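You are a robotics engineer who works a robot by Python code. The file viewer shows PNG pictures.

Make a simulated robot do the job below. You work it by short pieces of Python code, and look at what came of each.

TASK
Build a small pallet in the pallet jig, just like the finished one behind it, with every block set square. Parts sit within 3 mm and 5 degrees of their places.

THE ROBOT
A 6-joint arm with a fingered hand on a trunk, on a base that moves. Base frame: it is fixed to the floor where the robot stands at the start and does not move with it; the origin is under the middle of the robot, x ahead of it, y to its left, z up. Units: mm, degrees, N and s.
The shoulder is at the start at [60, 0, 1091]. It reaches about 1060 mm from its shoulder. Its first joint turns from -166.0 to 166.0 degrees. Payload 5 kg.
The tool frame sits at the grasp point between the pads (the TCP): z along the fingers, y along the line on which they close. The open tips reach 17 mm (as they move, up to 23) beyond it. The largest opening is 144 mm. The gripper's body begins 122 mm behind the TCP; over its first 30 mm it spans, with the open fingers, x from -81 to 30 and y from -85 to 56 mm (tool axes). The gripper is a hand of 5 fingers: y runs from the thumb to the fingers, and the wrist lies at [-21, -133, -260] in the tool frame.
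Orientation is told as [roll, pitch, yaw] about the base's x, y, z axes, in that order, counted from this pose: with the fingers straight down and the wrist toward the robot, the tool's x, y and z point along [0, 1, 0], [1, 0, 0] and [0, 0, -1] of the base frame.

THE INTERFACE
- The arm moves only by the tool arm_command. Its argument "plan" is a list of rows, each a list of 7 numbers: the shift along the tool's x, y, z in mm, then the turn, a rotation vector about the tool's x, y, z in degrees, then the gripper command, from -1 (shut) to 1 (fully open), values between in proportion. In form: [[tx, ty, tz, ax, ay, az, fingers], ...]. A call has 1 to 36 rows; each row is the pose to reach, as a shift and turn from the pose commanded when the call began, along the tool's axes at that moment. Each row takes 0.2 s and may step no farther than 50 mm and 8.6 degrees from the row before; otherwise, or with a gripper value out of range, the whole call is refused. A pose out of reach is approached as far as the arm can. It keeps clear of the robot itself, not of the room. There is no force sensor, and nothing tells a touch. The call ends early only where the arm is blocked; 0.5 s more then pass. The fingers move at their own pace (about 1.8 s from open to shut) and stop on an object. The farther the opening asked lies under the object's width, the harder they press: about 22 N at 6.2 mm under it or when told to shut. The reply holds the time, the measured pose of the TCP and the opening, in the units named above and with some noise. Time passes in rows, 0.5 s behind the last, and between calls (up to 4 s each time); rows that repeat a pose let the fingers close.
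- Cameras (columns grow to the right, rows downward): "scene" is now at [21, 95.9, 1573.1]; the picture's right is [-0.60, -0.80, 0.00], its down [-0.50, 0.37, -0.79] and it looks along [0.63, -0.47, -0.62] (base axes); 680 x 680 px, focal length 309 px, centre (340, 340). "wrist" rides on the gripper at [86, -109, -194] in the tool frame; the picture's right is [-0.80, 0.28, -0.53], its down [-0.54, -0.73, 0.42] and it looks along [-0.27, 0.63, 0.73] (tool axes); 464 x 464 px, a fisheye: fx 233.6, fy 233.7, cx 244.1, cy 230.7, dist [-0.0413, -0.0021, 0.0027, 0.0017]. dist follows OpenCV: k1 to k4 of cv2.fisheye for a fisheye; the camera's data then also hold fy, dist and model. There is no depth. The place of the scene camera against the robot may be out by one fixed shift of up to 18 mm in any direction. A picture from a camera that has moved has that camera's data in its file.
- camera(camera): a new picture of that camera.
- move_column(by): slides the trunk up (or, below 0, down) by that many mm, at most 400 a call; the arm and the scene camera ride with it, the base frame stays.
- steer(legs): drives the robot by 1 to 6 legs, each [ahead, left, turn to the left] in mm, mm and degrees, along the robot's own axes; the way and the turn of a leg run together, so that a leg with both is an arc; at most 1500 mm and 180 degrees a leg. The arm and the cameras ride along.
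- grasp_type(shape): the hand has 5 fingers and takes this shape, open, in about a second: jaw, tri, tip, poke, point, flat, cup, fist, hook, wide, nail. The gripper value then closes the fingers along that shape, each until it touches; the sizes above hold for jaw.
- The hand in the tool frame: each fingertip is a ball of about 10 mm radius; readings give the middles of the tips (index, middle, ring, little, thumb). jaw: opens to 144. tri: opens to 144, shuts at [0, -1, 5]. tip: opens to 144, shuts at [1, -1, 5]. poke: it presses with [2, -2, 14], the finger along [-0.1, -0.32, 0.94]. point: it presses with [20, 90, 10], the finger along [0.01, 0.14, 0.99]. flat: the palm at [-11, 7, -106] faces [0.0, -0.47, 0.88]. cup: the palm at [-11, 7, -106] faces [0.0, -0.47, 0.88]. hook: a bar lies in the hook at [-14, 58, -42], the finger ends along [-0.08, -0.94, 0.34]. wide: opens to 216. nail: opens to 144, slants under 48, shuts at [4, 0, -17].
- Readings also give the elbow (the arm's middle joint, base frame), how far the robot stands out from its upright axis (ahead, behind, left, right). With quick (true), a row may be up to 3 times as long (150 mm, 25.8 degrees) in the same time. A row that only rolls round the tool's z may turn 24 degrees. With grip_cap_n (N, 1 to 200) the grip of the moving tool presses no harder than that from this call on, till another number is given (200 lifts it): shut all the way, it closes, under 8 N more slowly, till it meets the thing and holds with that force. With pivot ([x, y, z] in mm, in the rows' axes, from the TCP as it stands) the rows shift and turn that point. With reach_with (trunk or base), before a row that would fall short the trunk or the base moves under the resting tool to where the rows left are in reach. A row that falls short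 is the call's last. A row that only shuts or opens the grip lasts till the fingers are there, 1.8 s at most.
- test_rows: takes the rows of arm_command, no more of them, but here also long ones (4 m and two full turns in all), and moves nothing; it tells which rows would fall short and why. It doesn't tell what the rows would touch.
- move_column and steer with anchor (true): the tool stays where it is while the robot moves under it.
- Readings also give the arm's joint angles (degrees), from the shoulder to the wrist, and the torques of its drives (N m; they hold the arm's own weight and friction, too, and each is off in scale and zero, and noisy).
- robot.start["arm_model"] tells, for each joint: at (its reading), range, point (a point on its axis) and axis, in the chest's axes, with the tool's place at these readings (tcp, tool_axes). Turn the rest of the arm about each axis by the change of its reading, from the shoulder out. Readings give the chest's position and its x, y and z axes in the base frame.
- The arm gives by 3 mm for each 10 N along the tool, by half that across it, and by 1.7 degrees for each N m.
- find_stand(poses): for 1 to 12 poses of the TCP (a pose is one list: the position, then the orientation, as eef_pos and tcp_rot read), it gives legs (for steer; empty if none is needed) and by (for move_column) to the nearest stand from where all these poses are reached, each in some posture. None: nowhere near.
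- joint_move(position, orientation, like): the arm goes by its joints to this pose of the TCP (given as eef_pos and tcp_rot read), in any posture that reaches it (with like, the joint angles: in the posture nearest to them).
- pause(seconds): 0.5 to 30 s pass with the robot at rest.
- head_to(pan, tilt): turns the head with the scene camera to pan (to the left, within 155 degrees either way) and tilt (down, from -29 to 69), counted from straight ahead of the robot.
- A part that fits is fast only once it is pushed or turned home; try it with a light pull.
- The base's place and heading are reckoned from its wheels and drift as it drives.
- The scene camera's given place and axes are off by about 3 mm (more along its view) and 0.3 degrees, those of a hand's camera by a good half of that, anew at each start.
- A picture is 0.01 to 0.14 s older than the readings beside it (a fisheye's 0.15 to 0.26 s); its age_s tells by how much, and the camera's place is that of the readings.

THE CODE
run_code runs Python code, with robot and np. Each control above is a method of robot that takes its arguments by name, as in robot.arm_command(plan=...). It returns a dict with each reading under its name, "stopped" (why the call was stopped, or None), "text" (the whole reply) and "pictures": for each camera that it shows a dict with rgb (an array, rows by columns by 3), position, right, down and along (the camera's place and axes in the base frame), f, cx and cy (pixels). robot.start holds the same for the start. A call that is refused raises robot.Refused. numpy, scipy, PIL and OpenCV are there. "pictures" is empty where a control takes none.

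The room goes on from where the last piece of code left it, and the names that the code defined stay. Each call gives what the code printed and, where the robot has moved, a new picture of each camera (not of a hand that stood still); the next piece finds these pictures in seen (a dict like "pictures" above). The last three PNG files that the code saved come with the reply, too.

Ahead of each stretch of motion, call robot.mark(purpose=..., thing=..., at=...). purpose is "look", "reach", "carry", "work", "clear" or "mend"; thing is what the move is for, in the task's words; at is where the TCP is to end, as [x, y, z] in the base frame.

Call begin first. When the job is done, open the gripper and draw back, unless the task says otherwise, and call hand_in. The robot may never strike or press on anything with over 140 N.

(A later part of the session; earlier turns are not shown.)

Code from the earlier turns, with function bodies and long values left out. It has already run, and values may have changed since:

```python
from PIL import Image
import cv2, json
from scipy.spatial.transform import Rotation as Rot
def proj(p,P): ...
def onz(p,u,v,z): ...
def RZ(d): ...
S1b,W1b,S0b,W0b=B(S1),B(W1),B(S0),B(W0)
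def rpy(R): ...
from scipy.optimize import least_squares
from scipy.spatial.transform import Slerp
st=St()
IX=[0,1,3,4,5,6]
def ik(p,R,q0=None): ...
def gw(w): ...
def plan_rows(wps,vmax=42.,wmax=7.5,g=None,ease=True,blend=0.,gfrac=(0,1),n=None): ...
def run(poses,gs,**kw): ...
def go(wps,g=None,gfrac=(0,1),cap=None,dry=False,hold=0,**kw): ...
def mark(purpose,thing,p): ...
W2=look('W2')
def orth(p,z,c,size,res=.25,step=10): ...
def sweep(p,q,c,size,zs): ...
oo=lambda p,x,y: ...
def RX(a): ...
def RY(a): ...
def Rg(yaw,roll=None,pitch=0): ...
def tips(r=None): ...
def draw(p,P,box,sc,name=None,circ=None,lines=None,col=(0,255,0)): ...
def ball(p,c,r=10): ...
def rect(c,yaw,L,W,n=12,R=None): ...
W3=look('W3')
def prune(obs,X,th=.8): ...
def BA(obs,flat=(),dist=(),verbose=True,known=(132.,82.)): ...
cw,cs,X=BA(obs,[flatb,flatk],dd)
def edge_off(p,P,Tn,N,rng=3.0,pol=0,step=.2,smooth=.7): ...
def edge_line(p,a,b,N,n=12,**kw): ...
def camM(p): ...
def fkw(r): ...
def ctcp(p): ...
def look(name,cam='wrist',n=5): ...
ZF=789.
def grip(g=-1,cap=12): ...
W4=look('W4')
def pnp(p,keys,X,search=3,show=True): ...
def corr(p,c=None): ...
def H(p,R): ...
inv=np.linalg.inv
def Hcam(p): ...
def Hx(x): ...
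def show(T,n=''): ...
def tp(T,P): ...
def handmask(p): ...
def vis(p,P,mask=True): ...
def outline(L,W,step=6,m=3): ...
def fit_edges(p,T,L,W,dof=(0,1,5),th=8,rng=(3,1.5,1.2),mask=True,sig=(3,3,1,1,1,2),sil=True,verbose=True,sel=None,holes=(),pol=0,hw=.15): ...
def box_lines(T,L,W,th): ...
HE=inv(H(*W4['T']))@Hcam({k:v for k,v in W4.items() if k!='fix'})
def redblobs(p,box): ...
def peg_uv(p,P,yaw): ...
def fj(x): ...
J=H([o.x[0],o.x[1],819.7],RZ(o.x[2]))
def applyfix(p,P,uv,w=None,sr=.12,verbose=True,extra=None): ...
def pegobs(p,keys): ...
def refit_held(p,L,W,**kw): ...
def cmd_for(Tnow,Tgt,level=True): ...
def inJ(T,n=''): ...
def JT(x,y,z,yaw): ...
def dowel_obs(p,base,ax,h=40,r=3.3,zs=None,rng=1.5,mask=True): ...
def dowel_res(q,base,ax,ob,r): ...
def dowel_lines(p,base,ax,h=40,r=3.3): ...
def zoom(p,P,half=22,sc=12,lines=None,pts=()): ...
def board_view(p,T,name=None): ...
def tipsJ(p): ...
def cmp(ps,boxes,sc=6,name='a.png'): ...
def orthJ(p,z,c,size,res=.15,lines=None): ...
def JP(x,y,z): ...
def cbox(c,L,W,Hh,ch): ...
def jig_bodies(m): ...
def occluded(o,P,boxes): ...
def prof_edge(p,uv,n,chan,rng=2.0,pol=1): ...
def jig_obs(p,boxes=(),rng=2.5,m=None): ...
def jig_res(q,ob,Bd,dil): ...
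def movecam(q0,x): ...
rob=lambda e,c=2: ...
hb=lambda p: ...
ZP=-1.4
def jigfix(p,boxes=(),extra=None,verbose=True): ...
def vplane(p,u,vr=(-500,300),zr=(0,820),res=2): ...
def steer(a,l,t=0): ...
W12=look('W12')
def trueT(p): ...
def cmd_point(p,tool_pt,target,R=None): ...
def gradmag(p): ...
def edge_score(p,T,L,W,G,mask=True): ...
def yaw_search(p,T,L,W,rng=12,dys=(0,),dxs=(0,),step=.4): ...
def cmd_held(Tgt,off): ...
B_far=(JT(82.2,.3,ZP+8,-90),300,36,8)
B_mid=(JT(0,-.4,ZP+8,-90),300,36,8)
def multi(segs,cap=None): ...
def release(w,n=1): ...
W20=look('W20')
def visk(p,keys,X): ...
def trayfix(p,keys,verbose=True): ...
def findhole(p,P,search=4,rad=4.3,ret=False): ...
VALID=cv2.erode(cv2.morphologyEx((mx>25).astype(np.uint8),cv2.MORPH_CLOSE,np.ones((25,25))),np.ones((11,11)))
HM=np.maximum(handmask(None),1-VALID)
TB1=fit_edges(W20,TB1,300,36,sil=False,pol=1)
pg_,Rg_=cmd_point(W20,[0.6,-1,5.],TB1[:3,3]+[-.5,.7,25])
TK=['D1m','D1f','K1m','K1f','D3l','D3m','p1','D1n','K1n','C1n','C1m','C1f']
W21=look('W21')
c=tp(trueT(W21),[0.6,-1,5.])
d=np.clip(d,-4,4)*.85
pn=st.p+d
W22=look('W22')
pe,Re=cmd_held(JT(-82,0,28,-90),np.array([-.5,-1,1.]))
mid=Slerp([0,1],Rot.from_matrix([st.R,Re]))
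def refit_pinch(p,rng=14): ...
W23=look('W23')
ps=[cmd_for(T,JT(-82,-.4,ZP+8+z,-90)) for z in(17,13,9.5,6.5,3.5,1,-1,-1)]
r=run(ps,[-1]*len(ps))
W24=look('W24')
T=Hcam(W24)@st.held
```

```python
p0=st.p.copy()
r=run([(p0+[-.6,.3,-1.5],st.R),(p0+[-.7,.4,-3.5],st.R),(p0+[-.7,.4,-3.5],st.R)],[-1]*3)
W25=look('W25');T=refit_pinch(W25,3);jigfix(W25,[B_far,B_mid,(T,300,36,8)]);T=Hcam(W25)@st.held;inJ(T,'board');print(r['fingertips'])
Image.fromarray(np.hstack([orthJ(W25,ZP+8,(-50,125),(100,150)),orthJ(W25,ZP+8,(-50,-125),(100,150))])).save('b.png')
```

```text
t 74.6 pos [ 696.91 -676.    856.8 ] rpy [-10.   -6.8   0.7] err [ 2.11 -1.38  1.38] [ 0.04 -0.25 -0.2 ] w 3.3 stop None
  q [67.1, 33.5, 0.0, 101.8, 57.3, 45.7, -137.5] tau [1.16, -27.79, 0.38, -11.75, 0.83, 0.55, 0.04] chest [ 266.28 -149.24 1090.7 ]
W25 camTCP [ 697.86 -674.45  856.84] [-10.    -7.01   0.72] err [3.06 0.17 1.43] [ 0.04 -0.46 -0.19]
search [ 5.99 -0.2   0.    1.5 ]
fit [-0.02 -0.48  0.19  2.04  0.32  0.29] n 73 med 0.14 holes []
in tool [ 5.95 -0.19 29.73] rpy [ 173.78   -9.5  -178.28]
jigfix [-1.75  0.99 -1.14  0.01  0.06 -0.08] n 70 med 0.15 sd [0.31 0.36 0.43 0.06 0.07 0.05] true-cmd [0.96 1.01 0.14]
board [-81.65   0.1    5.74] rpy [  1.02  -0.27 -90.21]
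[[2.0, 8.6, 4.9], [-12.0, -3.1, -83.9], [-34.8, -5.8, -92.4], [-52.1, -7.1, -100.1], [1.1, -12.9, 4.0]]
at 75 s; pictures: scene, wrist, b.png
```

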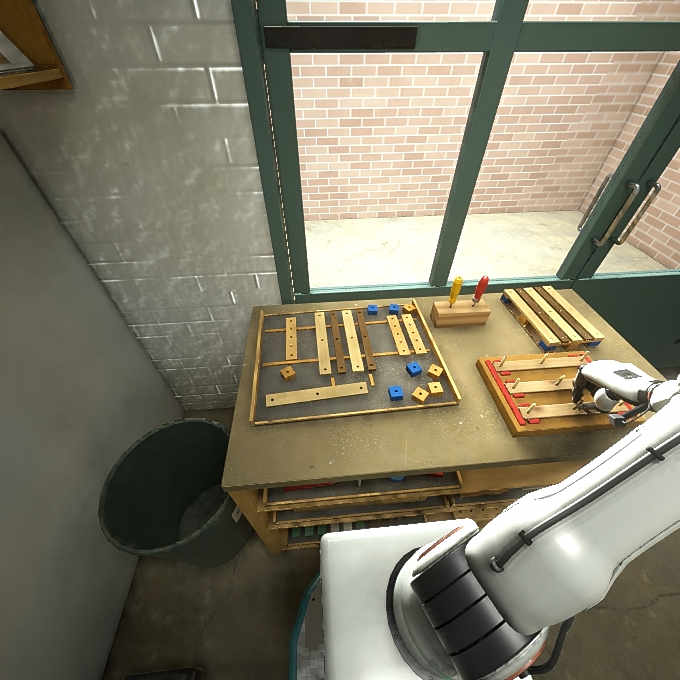

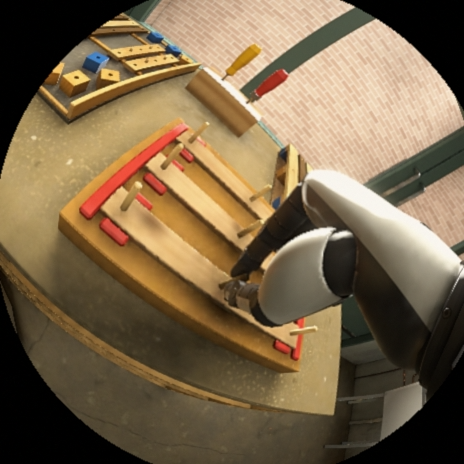

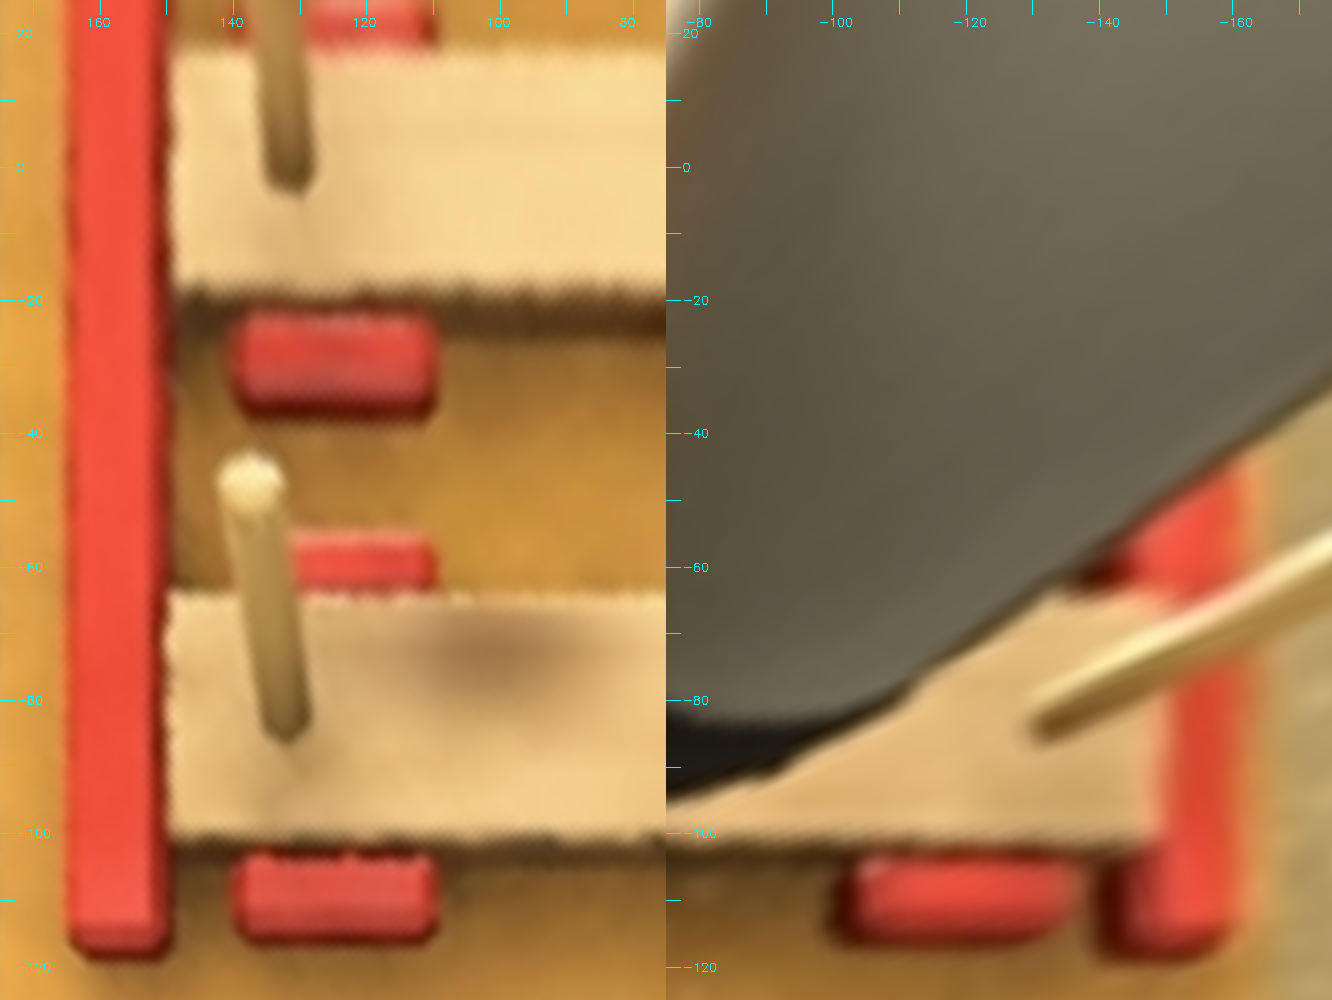

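```python
B_near=(JT(-82.2,0,ZP+8,-90),300,36,8);ZK=813.
BK={}
for k,p in[('b1',W3),('b2',W3),('p2',W2),('p3',W2),('p4',W3),('b3',W2),('b4',W2),('p5',W2),('p1',W20)]:
    c=onz(corr(p),*findhole(p,np.r_[X[k][:2],ZK]),ZK);T=yaw_search(p,H(c,np.eye(3)),36,36,rng=45,step=1)
    T=fit_edges(p,T,36,36,sil=False,holes=[np.zeros(3)],rng=(2,1.5));BK[k]=T;show(T,k)
def blk_lines(T): 
    a=rect([0,0,0],0,36,36,2);return [tp(T,a),tp(T,a-[0,0,24])]+[tp(T,[[x,y,0],[x,y,-24]]) for x in(18,-18) for y in(18,-18)]
Image.fromarray(np.vstack([np.hstack([zoom(p,BK[k][:3,3],24,6,lines=blk_lines(BK[k])[:1]) for k,p in row]) for row in([('b1',W3),('b2',W3),('p2',W2),('p3',W2),('p4',W3)],[('b3',W2),('b4',W2),('p5',W2),('p1',W20),('p1',W12)])])).save('a.png')
Image.fromarray(np.vstack([orth(p,z,(1195,-280),(260,110),.2) for p,z in((W2,ZF+8),(W3,ZF+8))])).save('b.png')
print([sweep(W20,W12,(1228,v),(40,30),np.arange(785,815,.5)) for v in(10,60,)], sweep(W1b,W2,(770,-230),(100,30),np.arange(785,815,.5)),sweep(W4,W2,(950,-378),(30,100),np.arange(795,825,.5)))
Image.fromarray(orth(W2,ZK,(850,-290),(220,220),.2)).save('c.png')
```

```text
search [4.53 1.   0.   0.  ]
fit [-0.12 -0.05  0.    0.    0.    0.08] n 30 med 0.11 holes [-0.09 -0.01]
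b1 [ 818.04 -205.76  813.  ] rpy [0.   0.   1.08]
search [ 5.61 18.    0.    0.  ]
fit [-0.03 -0.02  0.    0.    0.    0.78] n 30 med 0.07 holes [-0.01  0.02]
b2 [ 902.22 -284.31  813.  ] rpy [ 0.    0.   18.78]
search [ 6.23 45.    0.    0.  ]
fit [0.3  0.1  0.   0.   0.   0.72] n 30 med 0.31 holes [ 0.14 -0.08]
p2 [ 801.79 -274.47  813.  ] rpy [ 0.    0.   45.72]
search [6.52 2.   0.   0.  ]
fit [-0.16  0.01  0.    0.    0.   -0.12] n 30 med 0.21 holes [-0.1  -0.07]
p3 [ 819.68 -325.73  813.  ] rpy [0.   0.   1.88]
search [  7.21 -41.     0.     0.  ]
fit [0.01 0.04 0.   0.   0.   0.68] n 30 med 0.16 holes [0.07 0.01]
p4 [ 883.8  -346.96  813.  ] rpy [  0.     0.   -40.32]
search [  6.15 -11.     0.     0.  ]
fit [-0.11 -0.05  0.    0.    0.    1.72] n 29 med 0.09 holes [-0.04 -0.  ]
b3 [1207.43 -205.95  813.  ] rpy [ 0.    0.   -9.28]
search [  6.11 -17.     0.     0.  ]
fit [-0.32 -0.16  0.    0.    0.    0.11] n 30 med 0.07 holes [-0.13 -0.01]
b4 [1202.47 -289.08  813.  ] rpy [  0.     0.   -16.89]
search [ 6.97 26.    0.    0.  ]
fit [0.08 0.01 0.   0.   0.   0.86] n 30 med 0.1 holes [ 0.03 -0.02]
p5 [1196.28 -346.75  813.  ] rpy [ 0.    0.   26.86]
search [ 5.86 29.    0.    0.  ]
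fit [-0.03  0.    0.    0.    0.    0.02] n 30 med 0.04 holes [-0.02  0.01]
p1 [924.31 112.72 813.  ] rpy [ 0.    0.   29.02]
[(np.float64(798.5), 0.94), (np.float64(793.0), 0.38)] (np.float64(793.5), 0.78) (np.float64(814.0), 0.91)
at 75 s; pictures: a.png, b.png, c.png
```

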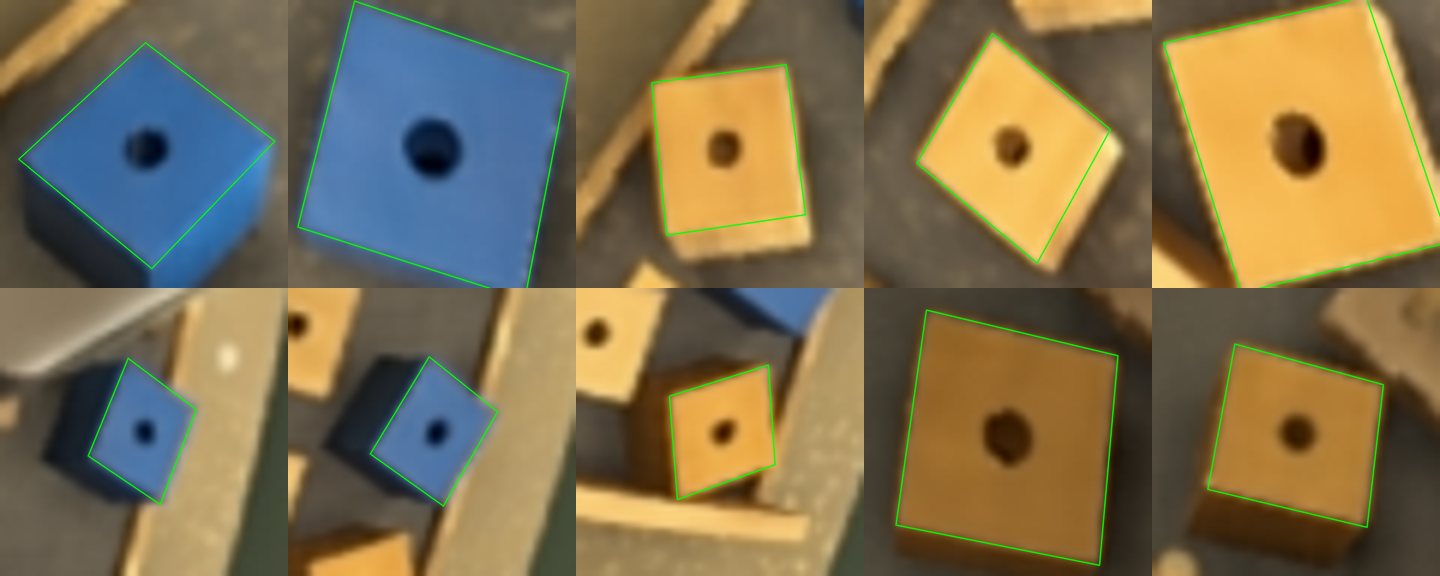

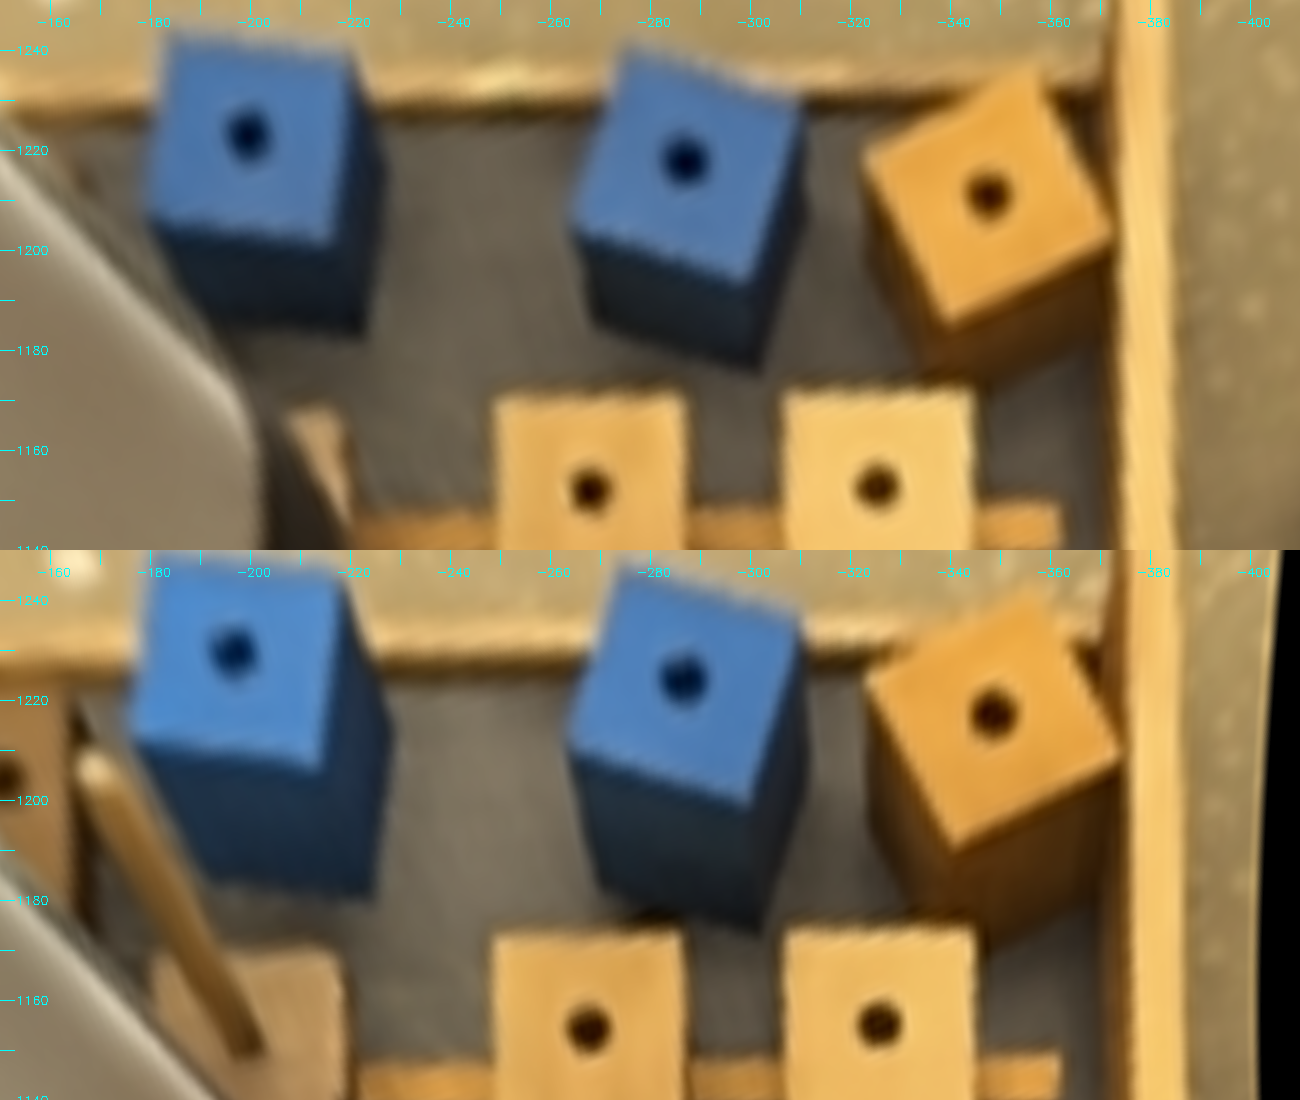

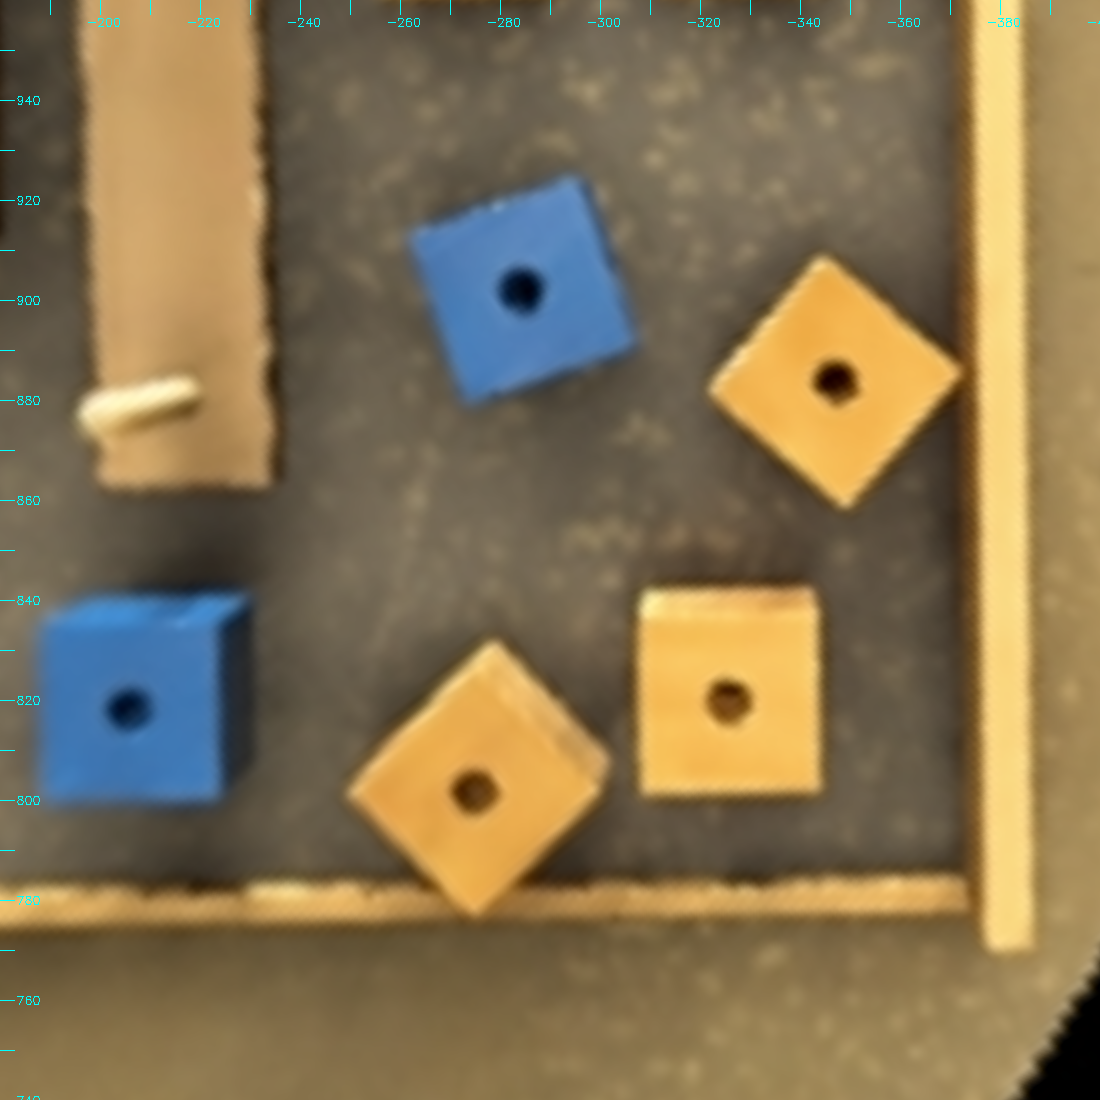

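```python
def qpath(poses):
    q=np.array(st.r['joint angles'],float);Q=[q];E=[]
    for p,R in poses: q,e=ik(p,R,q);Q.append(q);E.append(e)
    Q=np.array(Q)[:,IX];return Q,max(E)
def check(poses):
    Q,e=qpath(poses);d=np.abs(np.diff(Q,axis=0)).max(0);print('rows',len(poses),'ik',round(e,1),'maxstep',d.round(0),'min|J5|',np.abs(Q[:,4]).min().round(0),'end',Q[-1].round(0));return e<1 and d.max()<24
def go(wps,g=None,gfrac=(0,1),cap=None,dry=False,hold=0,tail=(),**kw):
    poses=plan_rows(wps,**kw);n=len(poses);g=st.g if g is None else g
    gs=[st.g+(g-st.g)*np.clip(((i+1)/n-gfrac[0])/(gfrac[1]-gfrac[0]),0,1) for i in range(n)]
    poses+=[poses[-1]]*hold;gs+=[g]*hold
    for a,b in tail: poses.append(a or poses[-1]);gs.append(b)
    ok=check(poses)
    if dry: return poses
    if not ok: raise RuntimeError('path')
    return run(poses,gs,**({'grip_cap_n':cap} if cap else {}))
release(24)
go([(st.p+[0,0,55],st.R),(st.p+[30,110,75],Rg(8,-4,-5))],blend=1.2)
r=robot.grasp_type(shape='tri');st.r=r;st.g=1
TOFF=np.array([2.5,-2.5,-.5])   # true minus commanded over the tray
def grasp_pose(T,yaw,depth=5,roll=-2.3,pitch=0,shift=(0,0)):
    R=Rg(yaw,roll,pitch);c=T[:3,3]+[0,0,-depth]+RZ(yaw)@[shift[1],shift[0],0]
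    return c-R@np.array([0,-.7,5.])-TOFF,R
def yawof(T): return np.degrees(np.arctan2(T[1,0],T[0,0]))
st.thing='blue block'
pe,Re=grasp_pose(BK['b2'],yawof(BK['b2']))
mark('reach',st.thing,pe)
r=go([(pe+[-10,-30,85],Re),(pe+[0,0,40],Re)],g=gw(50),gfrac=(0,.8),blend=1,hold=2)
W26=look('W26');S26=look('S26','scene');TK=['C2n','C2m','C2f','C3n','C3m','C3f','b1','p2','p3','p4','D3r','D3m','D1n','K1n','D2n'];trayfix(W26,TK)
draw(S26,[],(470,340,650,440),7,'b.png',lines=[tp(b[0],[[x,0,0],[x,0,41]]) for x in(-132,0,132) for b in(B_far,B_mid,B_near)]);
draw(W26,[],(150,200,300,350),7,'a.png',lines=blk_lines(BK['b2']));
```

```text
t 76.1 pos [ 696.08 -677.4   854.  ] rpy [-10.   -6.7   0.6] err [ 1.28 -2.78 -1.42] [ 0.03 -0.15 -0.3 ] w 23.3 stop None
  q [67.1, 33.7, 0.0, 101.9, 57.4, 45.5, -137.6] tau [-0.03, -30.82, -0.36, -13.8, 1.73, 1.4, 0.2] chest [ 266.22 -149.36 1090.7 ]
rows 6 ik 0.0 maxstep [2. 4. 3. 4. 2. 4.] min|J5| 46.0 end [  60.   20.  109.   42.   52. -123.]
t 77.8 pos [ 726.79 -564.5   932.6 ] rpy [-5.1 -3.8  8.2] err [1.99 0.12 2.18] [-0.11  0.17 -0.16] w 22.7 stop None
  q [59.4, 19.6, 0.0, 109.1, 42.2, 51.8, -122.6] tau [-0.88, -25.52, -0.11, -15.09, 1.77, 1.06, 0.14] chest [ 266.2  -148.95 1090.7 ]
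rows 13 ik 0.0 maxstep [4. 2. 2. 6. 3. 3.] min|J5| 32.0 end [  24.   26.  113.   62.   32. -112.]
t 82.7 pos [ 901.31 -282.38  853.4 ] rpy [ 0.1 -2.4 18.5] err [ 1.12 -0.73 -0.12] [ 0.13 -0.06 -0.27] w 50.5 stop None
  q [23.6, 25.6, 0.0, 113.3, 62.1, 31.7, -111.5] tau [0.56, -26.56, -0.36, -13.96, 1.19, 0.97, 0.06] chest [ 267.85 -148.55 1089.6 ]
W26 camTCP [ 902.28 -281.58  853.98] [ 0.16 -2.51 18.52] err [2.09 0.07 0.46] [ 0.22 -0.15 -0.25]
fix [ 0.96  1.76 -0.91  0.01  0.    0.02] res px [0.13 0.05 0.1  0.08 0.14 0.1  0.1  0.11]
['b1', 'p2', 'p3', 'D3r', 'D3m', 'D1n', 'K1n', 'D2n'] true-cmd [ 3.05  1.91 -0.46]
at 83 s; pictures: scene, wrist, b.png, a.png
```

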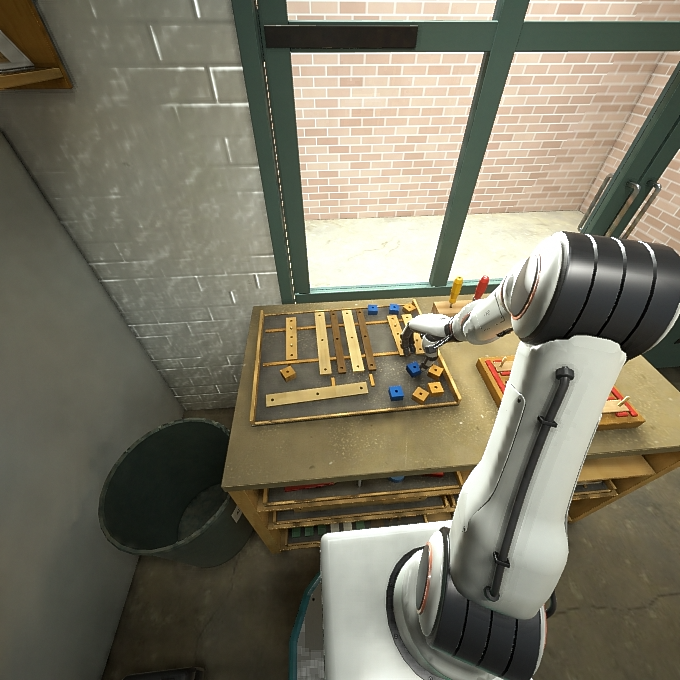

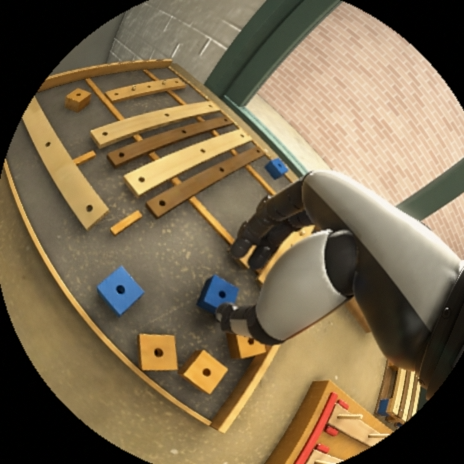

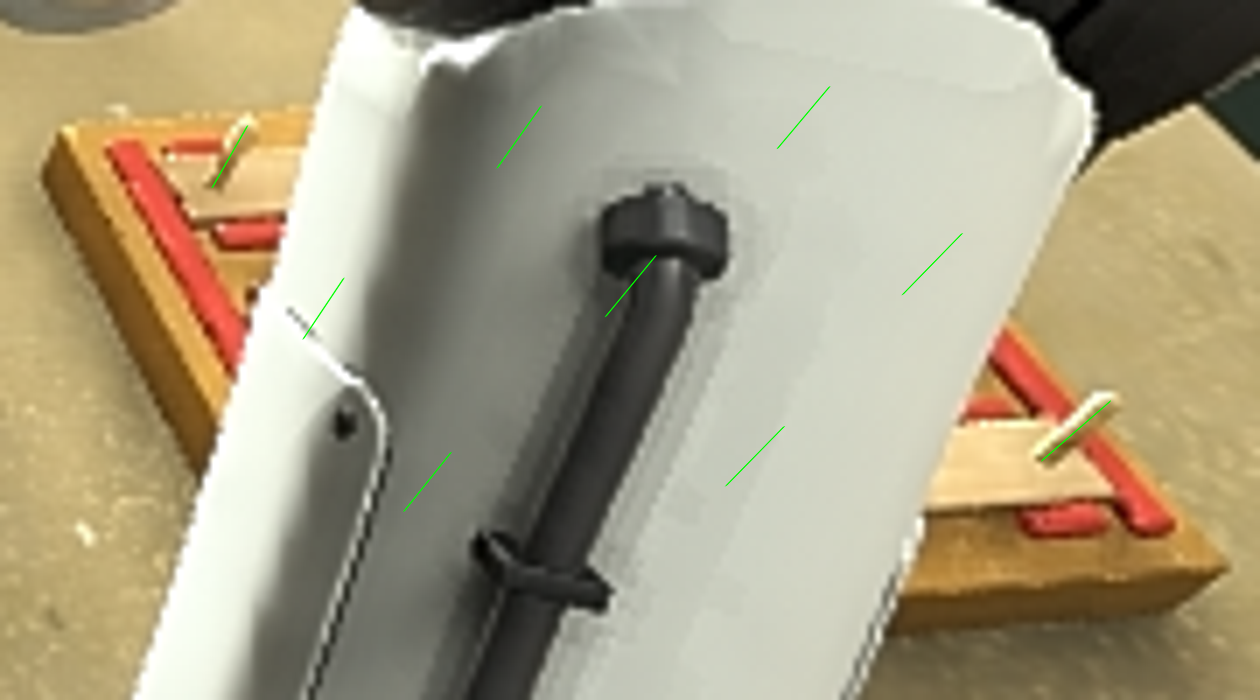

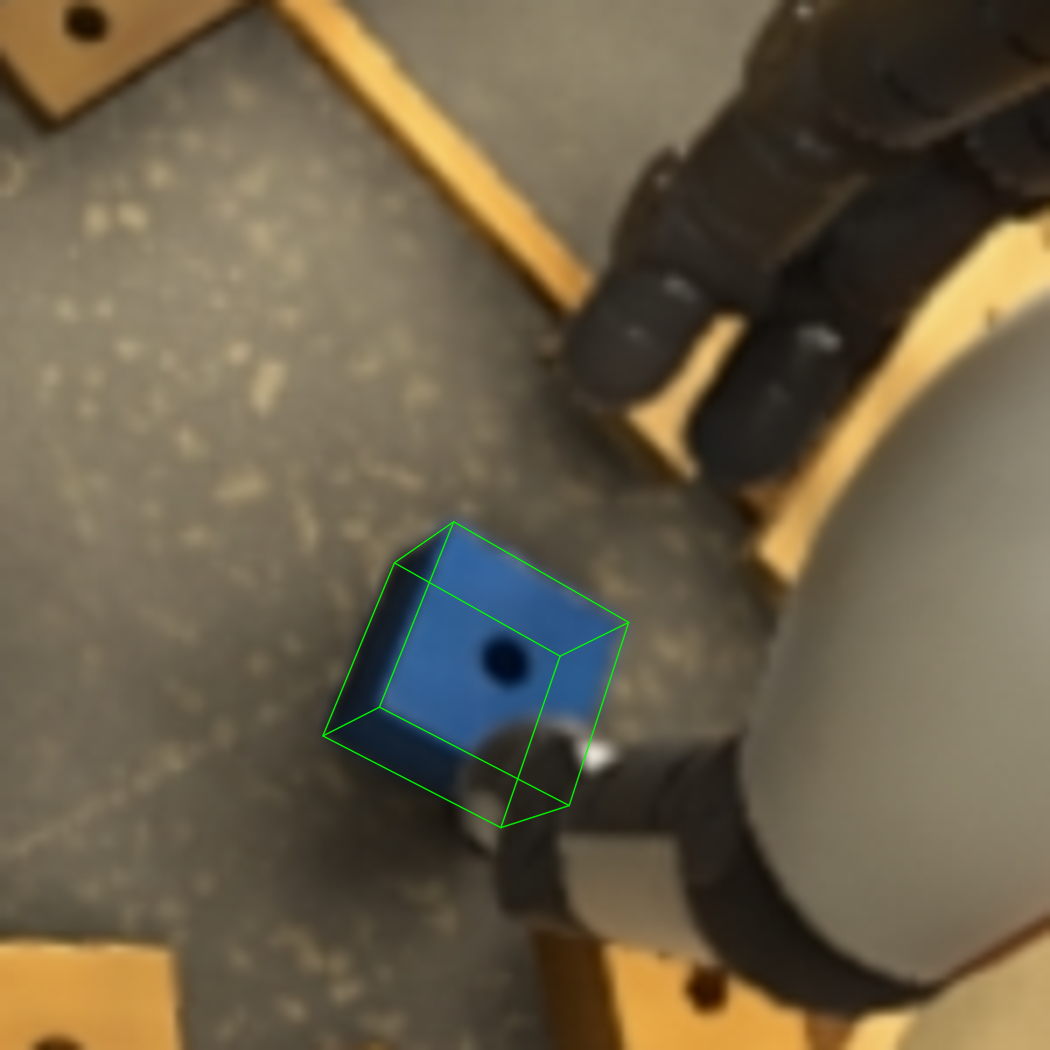

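```python
def down_and_grip(p,T,yaw,cap=10,w=None,**kw):
    global TOFF
    TOFF=trueT(p)[:3,3]-p['cmd'][0];pe,Re=grasp_pose(T,yaw,**kw)
    return go([(np.r_[pe[:2],pe[2]+.6*(st.p[2]-pe[2])],Re),(pe,Re)],vmax=16,blend=.6,g=None if w is None else gw(w),gfrac=(0,.5),tail=[(None,-1)],cap=cap)
r=down_and_grip(W26,BK['b2'],yawof(BK['b2']));print(r['fingertips'])
W27=look('W27');trayfix(W27,TK)
HM0=HM.copy()
draw(W27,[],(195,230,295,340),10,'a.png',lines=blk_lines(BK['b2']));
```

```text
rows 6 ik 0.0 maxstep [0. 2. 0. 3. 0. 3.] min|J5| 31.0 end [  24.   30.  113.   71.   31. -121.]
t 85.4 pos [ 900.93 -288.35  814.5 ] rpy [ 0.1 -2.4 18.5] err [ 1.29 -2.29  1.01] [ 0.13 -0.06 -0.27] w 33.2 stop None
  q [24.1, 30.5, 0.0, 113.0, 70.8, 30.6, -121.2] tau [-0.02, -27.22, -0.56, -12.63, 1.22, 1.09, 0.1] chest [ 267.88 -148.65 1089.6 ]
[[11.8, 25.4, 4.9], [-11.6, 23.9, 5.5], [-34.8, -9.9, -80.3], [-51.0, -12.5, -89.2], [0.3, -28.6, 5.0]]
W27 camTCP [ 901.32 -285.67  813.64] [ 0.13 -2.52 18.5 ] err [1.68 0.38 0.15] [ 0.19 -0.16 -0.27]
fix [0.99 0.06 0.54 0.02 0.01 0.03] res px [0.05 0.08 0.09 0.09 0.2  0.02 0.1  0.19]
['b1', 'p2', 'p3', 'D3r', 'D3m', 'D1n', 'K1n', 'D2n'] true-cmd [2.64 0.58 0.64]
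at 85 s; pictures: scene, wrist, a.png
```

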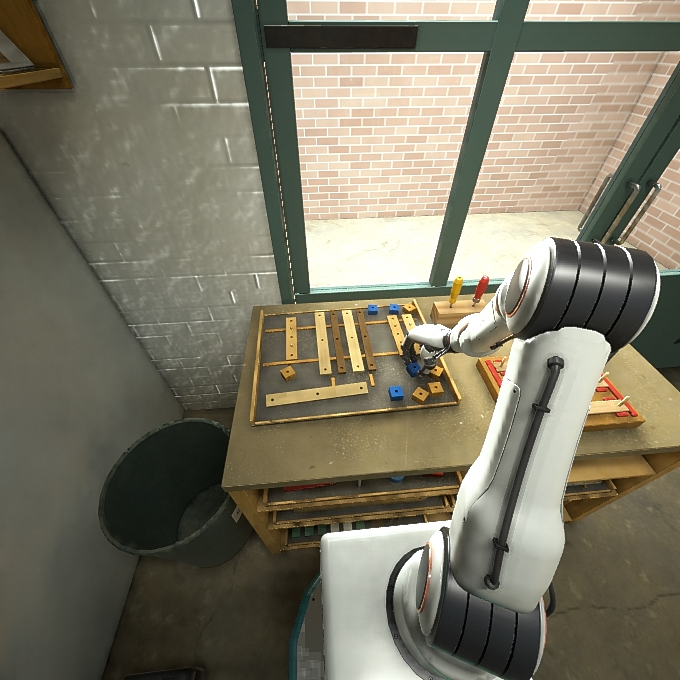

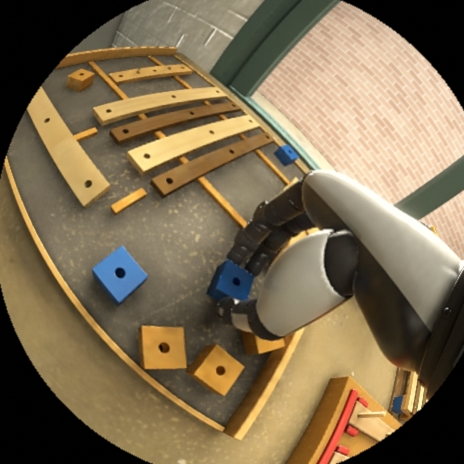

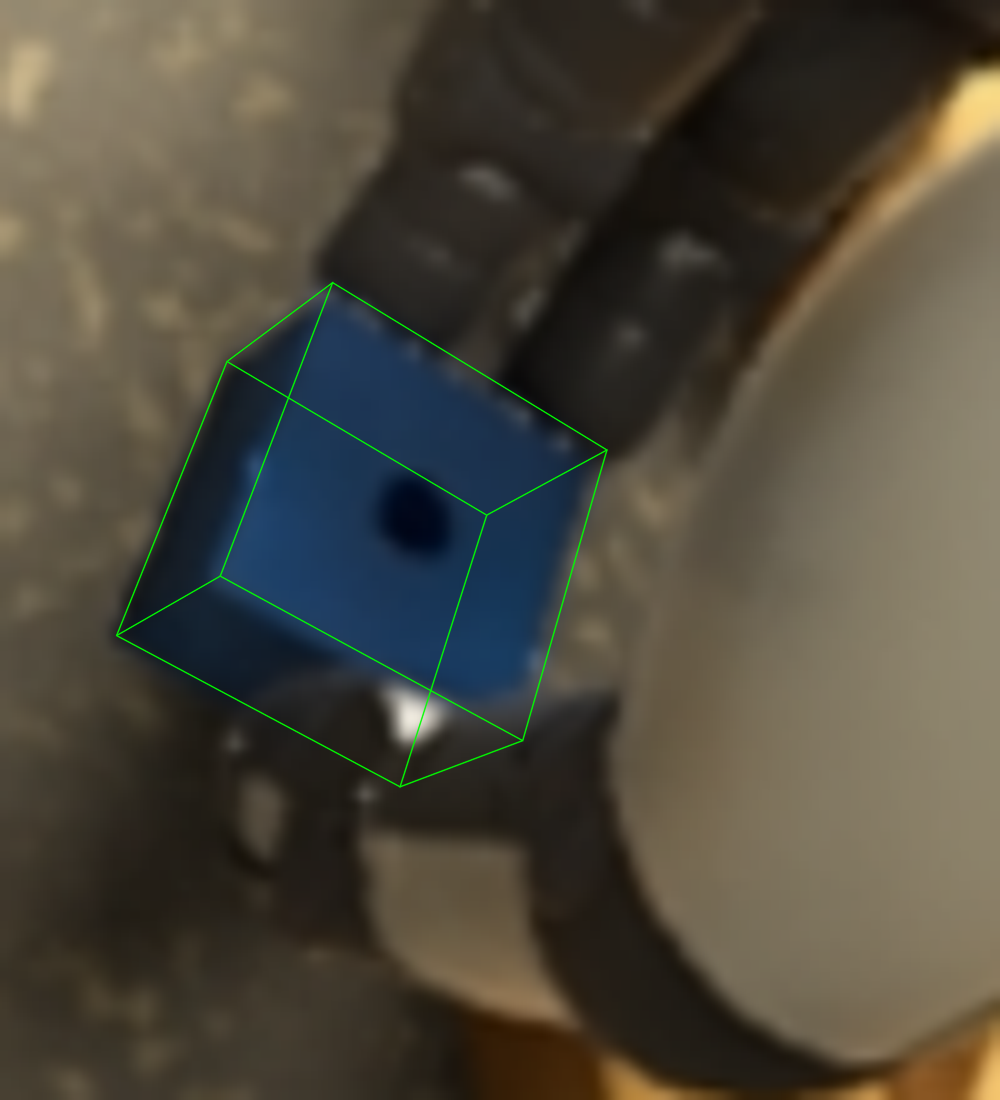

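```python
m=np.zeros((464,464),np.uint8)
cv2.fillPoly(m,[np.array([(262,268),(272,254),(236,236),(258,200),(300,175),(312,164),(345,168),(464,255),(464,420),(420,390),(380,362),(352,305),(320,326),(280,345),(250,340),(220,328),(213,305),(217,298),(229,294),(243,297),(253,296),(255,283)])],1)
HMB=np.maximum(m,1-VALID)
def fit_block(p,T,dof=(0,1,5),sig=(3,3,1,1.5,1.5,4),rng=(3,1.5,1.2),verbose=True,mask=None,hole=True):
    mask=HMB if mask is None else mask;q=corr(p);T0=T.copy();xx=np.zeros(6);dof=list(dof);oc=tp(inv(T),q['position']);E=[]
    for n in([1,0,0],[-1,0,0],[0,1,0],[0,-1,0]):
        n=np.array(n,float);t=np.cross([0,0,1],n);fr=(oc-18*n)@n>0
        for a in np.linspace(-14,14,8):
            E.append((18*n+a*t,t))
            if fr:E.append((18*n+a*t-[0,0,24],t))
    for sx in(1,-1):
        for sy in(1,-1):
            if (sx*oc[0]>18)!=(sy*oc[1]>18):
                for z in(-5,-10,-15,-20):E.append((np.array([18.*sx,18*sy,z]),np.array([0,0,1.])))
    Pl=np.array([e[0] for e in E]);Tl=np.array([e[1] for e in E]);im=p['rgb'].astype(np.float32)
    for rg in rng:
        T=T0@Hx(xx);P=tp(T,Pl);Tn=Tl@T[:3,:3].T;uv=proj(q,P);k=mask[np.clip(uv[:,1].round().astype(int),0,463),np.clip(uv[:,0].round().astype(int),0,463)]==0
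        N=np.cross(P-q['position'],Tn);N/=np.linalg.norm(N,axis=1)[:,None]
        o,mg=edge_off(p,P,Tn,N,rg);k&=mg>1.5
        t=proj(q,P+Tn)-proj(q,P-Tn);n=np.c_[-t[:,1],t[:,0]];n/=np.linalg.norm(n,axis=1)[:,None];uv=proj(q,P+o[:,None]*N)
        huv=np.array(findhole(p,T[:3,3],4)) if hole else None
        def f(x):
            y=np.zeros(6);y[dof]=x;TT=T0@Hx(y);e=((proj(q,tp(TT,Pl[k]))-uv[k])*n[k]).sum(1)/.6
            if hole:e=np.r_[e,(proj(q,TT[:3,3])-huv)/.12]
            return np.r_[rob(e),x/np.array(sig)[dof]]
        o_=least_squares(f,xx[dof]);xx[dof]=o_.x
    if verbose: print('block fit',xx,'n',k.sum(),'med',(np.median(np.abs(o_.fun[:k.sum()]))*.6).round(2),'hole',(o_.fun[k.sum():k.sum()+2]*.12).round(2))
    return T0@Hx(xx)
def take_block(p,T,yaw):
    """pose of the gripped block; its x axis is put along the closing axis"""
    T=T@H([0,0,0],RZ(90*np.round((yaw-yawof(T))/90)));T=fit_block(p,T,rng=(4,2,1.2));st.held=inv(Hcam(p))@T;show(T,'block');show(HE@st.held,'in tool');return T
T=take_block(W27,BK['b2'],18.8)
BOX=[B_far,B_mid,B_near]
DW={(i,j):tp(inv(J)@b[0],[-132*j,0,0])[:2] for i,b in zip((1,0,-1),BOX) for j in(1,0,-1)};print(DW)
ZT=ZP+8+41.5;JOFF=np.array([0.5,1.2,-1.])
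def hover_block(key,yaw,gap=9):
    return JT(*DW[key],ZT+24+gap,yaw)
def carry_block(key,yaw,via=None,lift=75,dry=False):
    pe,Re=cmd_held(hover_block(key,yaw),-JOFF);mark('carry',st.thing,pe-[0,0,50])
    mid=Slerp([0,1],Rot.from_matrix([st.R,Re]));d=(pe-st.p)*[1,1,0];d/=np.linalg.norm(d)
    w=[(st.p+[0,0,14],st.R),(st.p+[0,0,lift*.7]+d*12,st.R)]+(via or [(np.r_[(st.p*.55+pe*.45)[:2],915],mid(.5).as_matrix())])+[(pe+[0,0,16]-d*25,mid(.97).as_matrix()),(pe,Re)]
    return go(w,blend=1.,hold=2,dry=dry)
def see_block(name,key,refit=True):
    p=look(name);T=Hcam(p)@st.held
    if refit: T=fit_block(p,T,dof=range(6),sig=(1.5,1.5,.5,1.2,1.2,3));st.held=inv(Hcam(p))@T
    jigfix(p,BOX+[(T,36,36,24)]);T=Hcam(p)@st.held;inJ(T,'block');print('bottom hole - dowel',tp(inv(J)@T,[0,0,-24])-[*DW[key],ZT],p['r']['fingertips'])
    L=blk_lines(T)[:1]+sum([dowel_lines(p,tp(J,[*DW[k],ZP+8]),np.array([0,0,1.]),41,3.6) for k in DW],[])
    draw(p,[],(90,160,370,420),5,'a.png',lines=L);return p,T
r=carry_block((1,-1),-90)
W28,T=see_block('W28',(1,-1))
```

```text
block fit [-1.25  0.76  0.    0.    0.   -0.92] n 40 med 0.23 hole [ 0.05 -0.02]
block [ 900.8 -284.   813. ] rpy [ 0.    0.   17.85]
in tool [ 1.87 -0.99  1.09] rpy [179.81  -2.51  90.69]
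{(1, 1): array([ 82.2, 132.3]), (1, 0): array([82.2,  0.3]), (1, -1): array([  82.2, -131.7]), (0, 1): array([  0. , 131.6]), (0, 0): array([ 0. , -0.4]), (0, -1): array([   0. , -132.4]), (-1, 1): array([-82.2, 132. ]), (-1, 0): array([-82.2,   0. ]), (-1, -1): array([ -82.2, -132. ])}
rows 20 ik 0.0 maxstep [ 2.  6. 10. 22.  8. 27.] min|J5| 13.0 end [ 45.  58.  49. -52.  57.  49.]
Traceback (most recent call last):
  File "code58", line 50, in <module>
    r=carry_block((1,-1),-90)
  File "code58", line 43, in carry_block
    return go(w,blend=1.,hold=2,dry=dry)
  File "code56", line 15, in go
    if not ok: raise RuntimeError('path')
               ^^^^^^^^^^^^^^^^^^^^^^^^^^
RuntimeError: path
at 85 s; pictures: none, as the robot has not moved
```

```python
def subdiv(poses,gs,lim=15):
    Q,e=qpath(poses);d=np.abs(np.diff(Q,axis=0)).max(1);P=[];G=[];prev=(st.p,st.R);gp=st.g
    for (p,R),g,x in zip(poses,gs,d):
        n=int(np.ceil(x/lim)) if x>lim else 1;sl=Slerp([0,1],Rot.from_matrix([prev[1],R]))
        for t in np.arange(1,n+1)/n: P.append((prev[0]*(1-t)+p*t,sl(t).as_matrix()));G.append(gp*(1-t)+g*t)
        prev=(p,R);gp=g
    return P,G
def go(wps,g=None,gfrac=(0,1),cap=None,dry=False,hold=0,tail=(),**kw):
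    poses=plan_rows(wps,**kw);n=len(poses);g=st.g if g is None else g
    gs=[st.g+(g-st.g)*np.clip(((i+1)/n-gfrac[0])/(gfrac[1]-gfrac[0]),0,1) for i in range(n)]
    poses,gs=subdiv(poses,gs)
    poses+=[poses[-1]]*hold;gs+=[g]*hold
    for a,b in tail: poses.append(a or poses[-1]);gs.append(b)
    ok=check(poses)
    if dry: return poses
    if not ok or len(poses)>36: raise RuntimeError('path')
    return run(poses,gs,**({'grip_cap_n':cap} if cap else {}))
def best_path(make,opts,**kw):
    best=None
    for o in opts:
        w=make(o);ps=plan_rows(w,**kw);Q,e=qpath(ps);d=np.abs(np.diff(Q,axis=0));c=len(ps)+np.clip(d.max(1)/12-1,0,None).sum()*2+d.sum()/100+e*10
        if best is None or c<best[0]:best=(c,w,o)
    return best[1]
def slerp(Ra,Rb,t): return Slerp([0,1],Rot.from_matrix([Ra,Rb]))(t).as_matrix()
def carry_block(key,yaw,lift=75,dry=False,bias=(0,0)):
    pe,Re=cmd_held(hover_block(key,yaw),-JOFF);mark('carry',st.thing,pe-[0,0,50])
    d=(pe-st.p)*[1,1,0];d/=np.linalg.norm(d)
    mk=lambda f:[(st.p+[0,0,14],st.R),(st.p+[0,0,lift*.7]+d*12,slerp(st.R,Re,f*.08)),(np.r_[(st.p*.55+pe*.45)[:2]+bias,918],slerp(st.R,Re,f)),(pe+[0,0,16]-d*25,slerp(st.R,Re,.96)),(pe,Re)]
    return go(best_path(mk,(.15,.3,.5,.7),blend=1.),blend=1.,hold=2,dry=dry)
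r=carry_block((1,-1),-90)
W28,T=see_block('W28',(1,-1))
```

```text
rows 25 ik 0.0 maxstep [ 3.  5.  8. 10.  8. 14.] min|J5| 19.0 end [ 45.  58.  49. -52.  57.  49.]
t 91.2 pos [ 857.83 -811.78  904.5 ] rpy [  0.2  -2.3 -90.2] err [-0.79 -2.44  1.57] [ 0.21 -0.04  0.02] w 29.6 stop None
  q [44.8, 58.5, 0.0, 48.5, -51.5, 57.0, 48.3] tau [-0.46, -42.52, -0.03, -18.06, -1.59, -1.34, 0.03] chest [ 267.53 -149.9  1090.  ]
W28 camTCP [ 859.92 -810.87  903.52] [  0.31  -2.39 -90.37] err [ 1.3  -1.53  0.6 ] [ 0.12 -0.15 -0.15]
block fit [ 1.12 -0.48 -0.27  1.15  0.24 -0.59] n 40 med 0.2 hole [0.26 0.27]
jigfix [-0.45  1.14 -2.34  0.03 -0.04 -0.1 ] n 15 med 0.19 sd [0.45 0.52 0.69 0.08 0.07 0.08] true-cmd [ 0.78 -0.16 -1.84]
block [  82.02 -134.18   80.  ] rpy [  1.33   0.4  -90.84]
bottom hole - dowel [ 0.38 -2.32  7.91] [[12.0, 25.2, 6.5], [-11.6, 23.9, 5.5], [-35.6, -6.0, -93.2], [-52.8, -8.1, -100.7], [-0.6, -27.7, 5.1]]
at 91 s; pictures: scene, wrist, a.png
```

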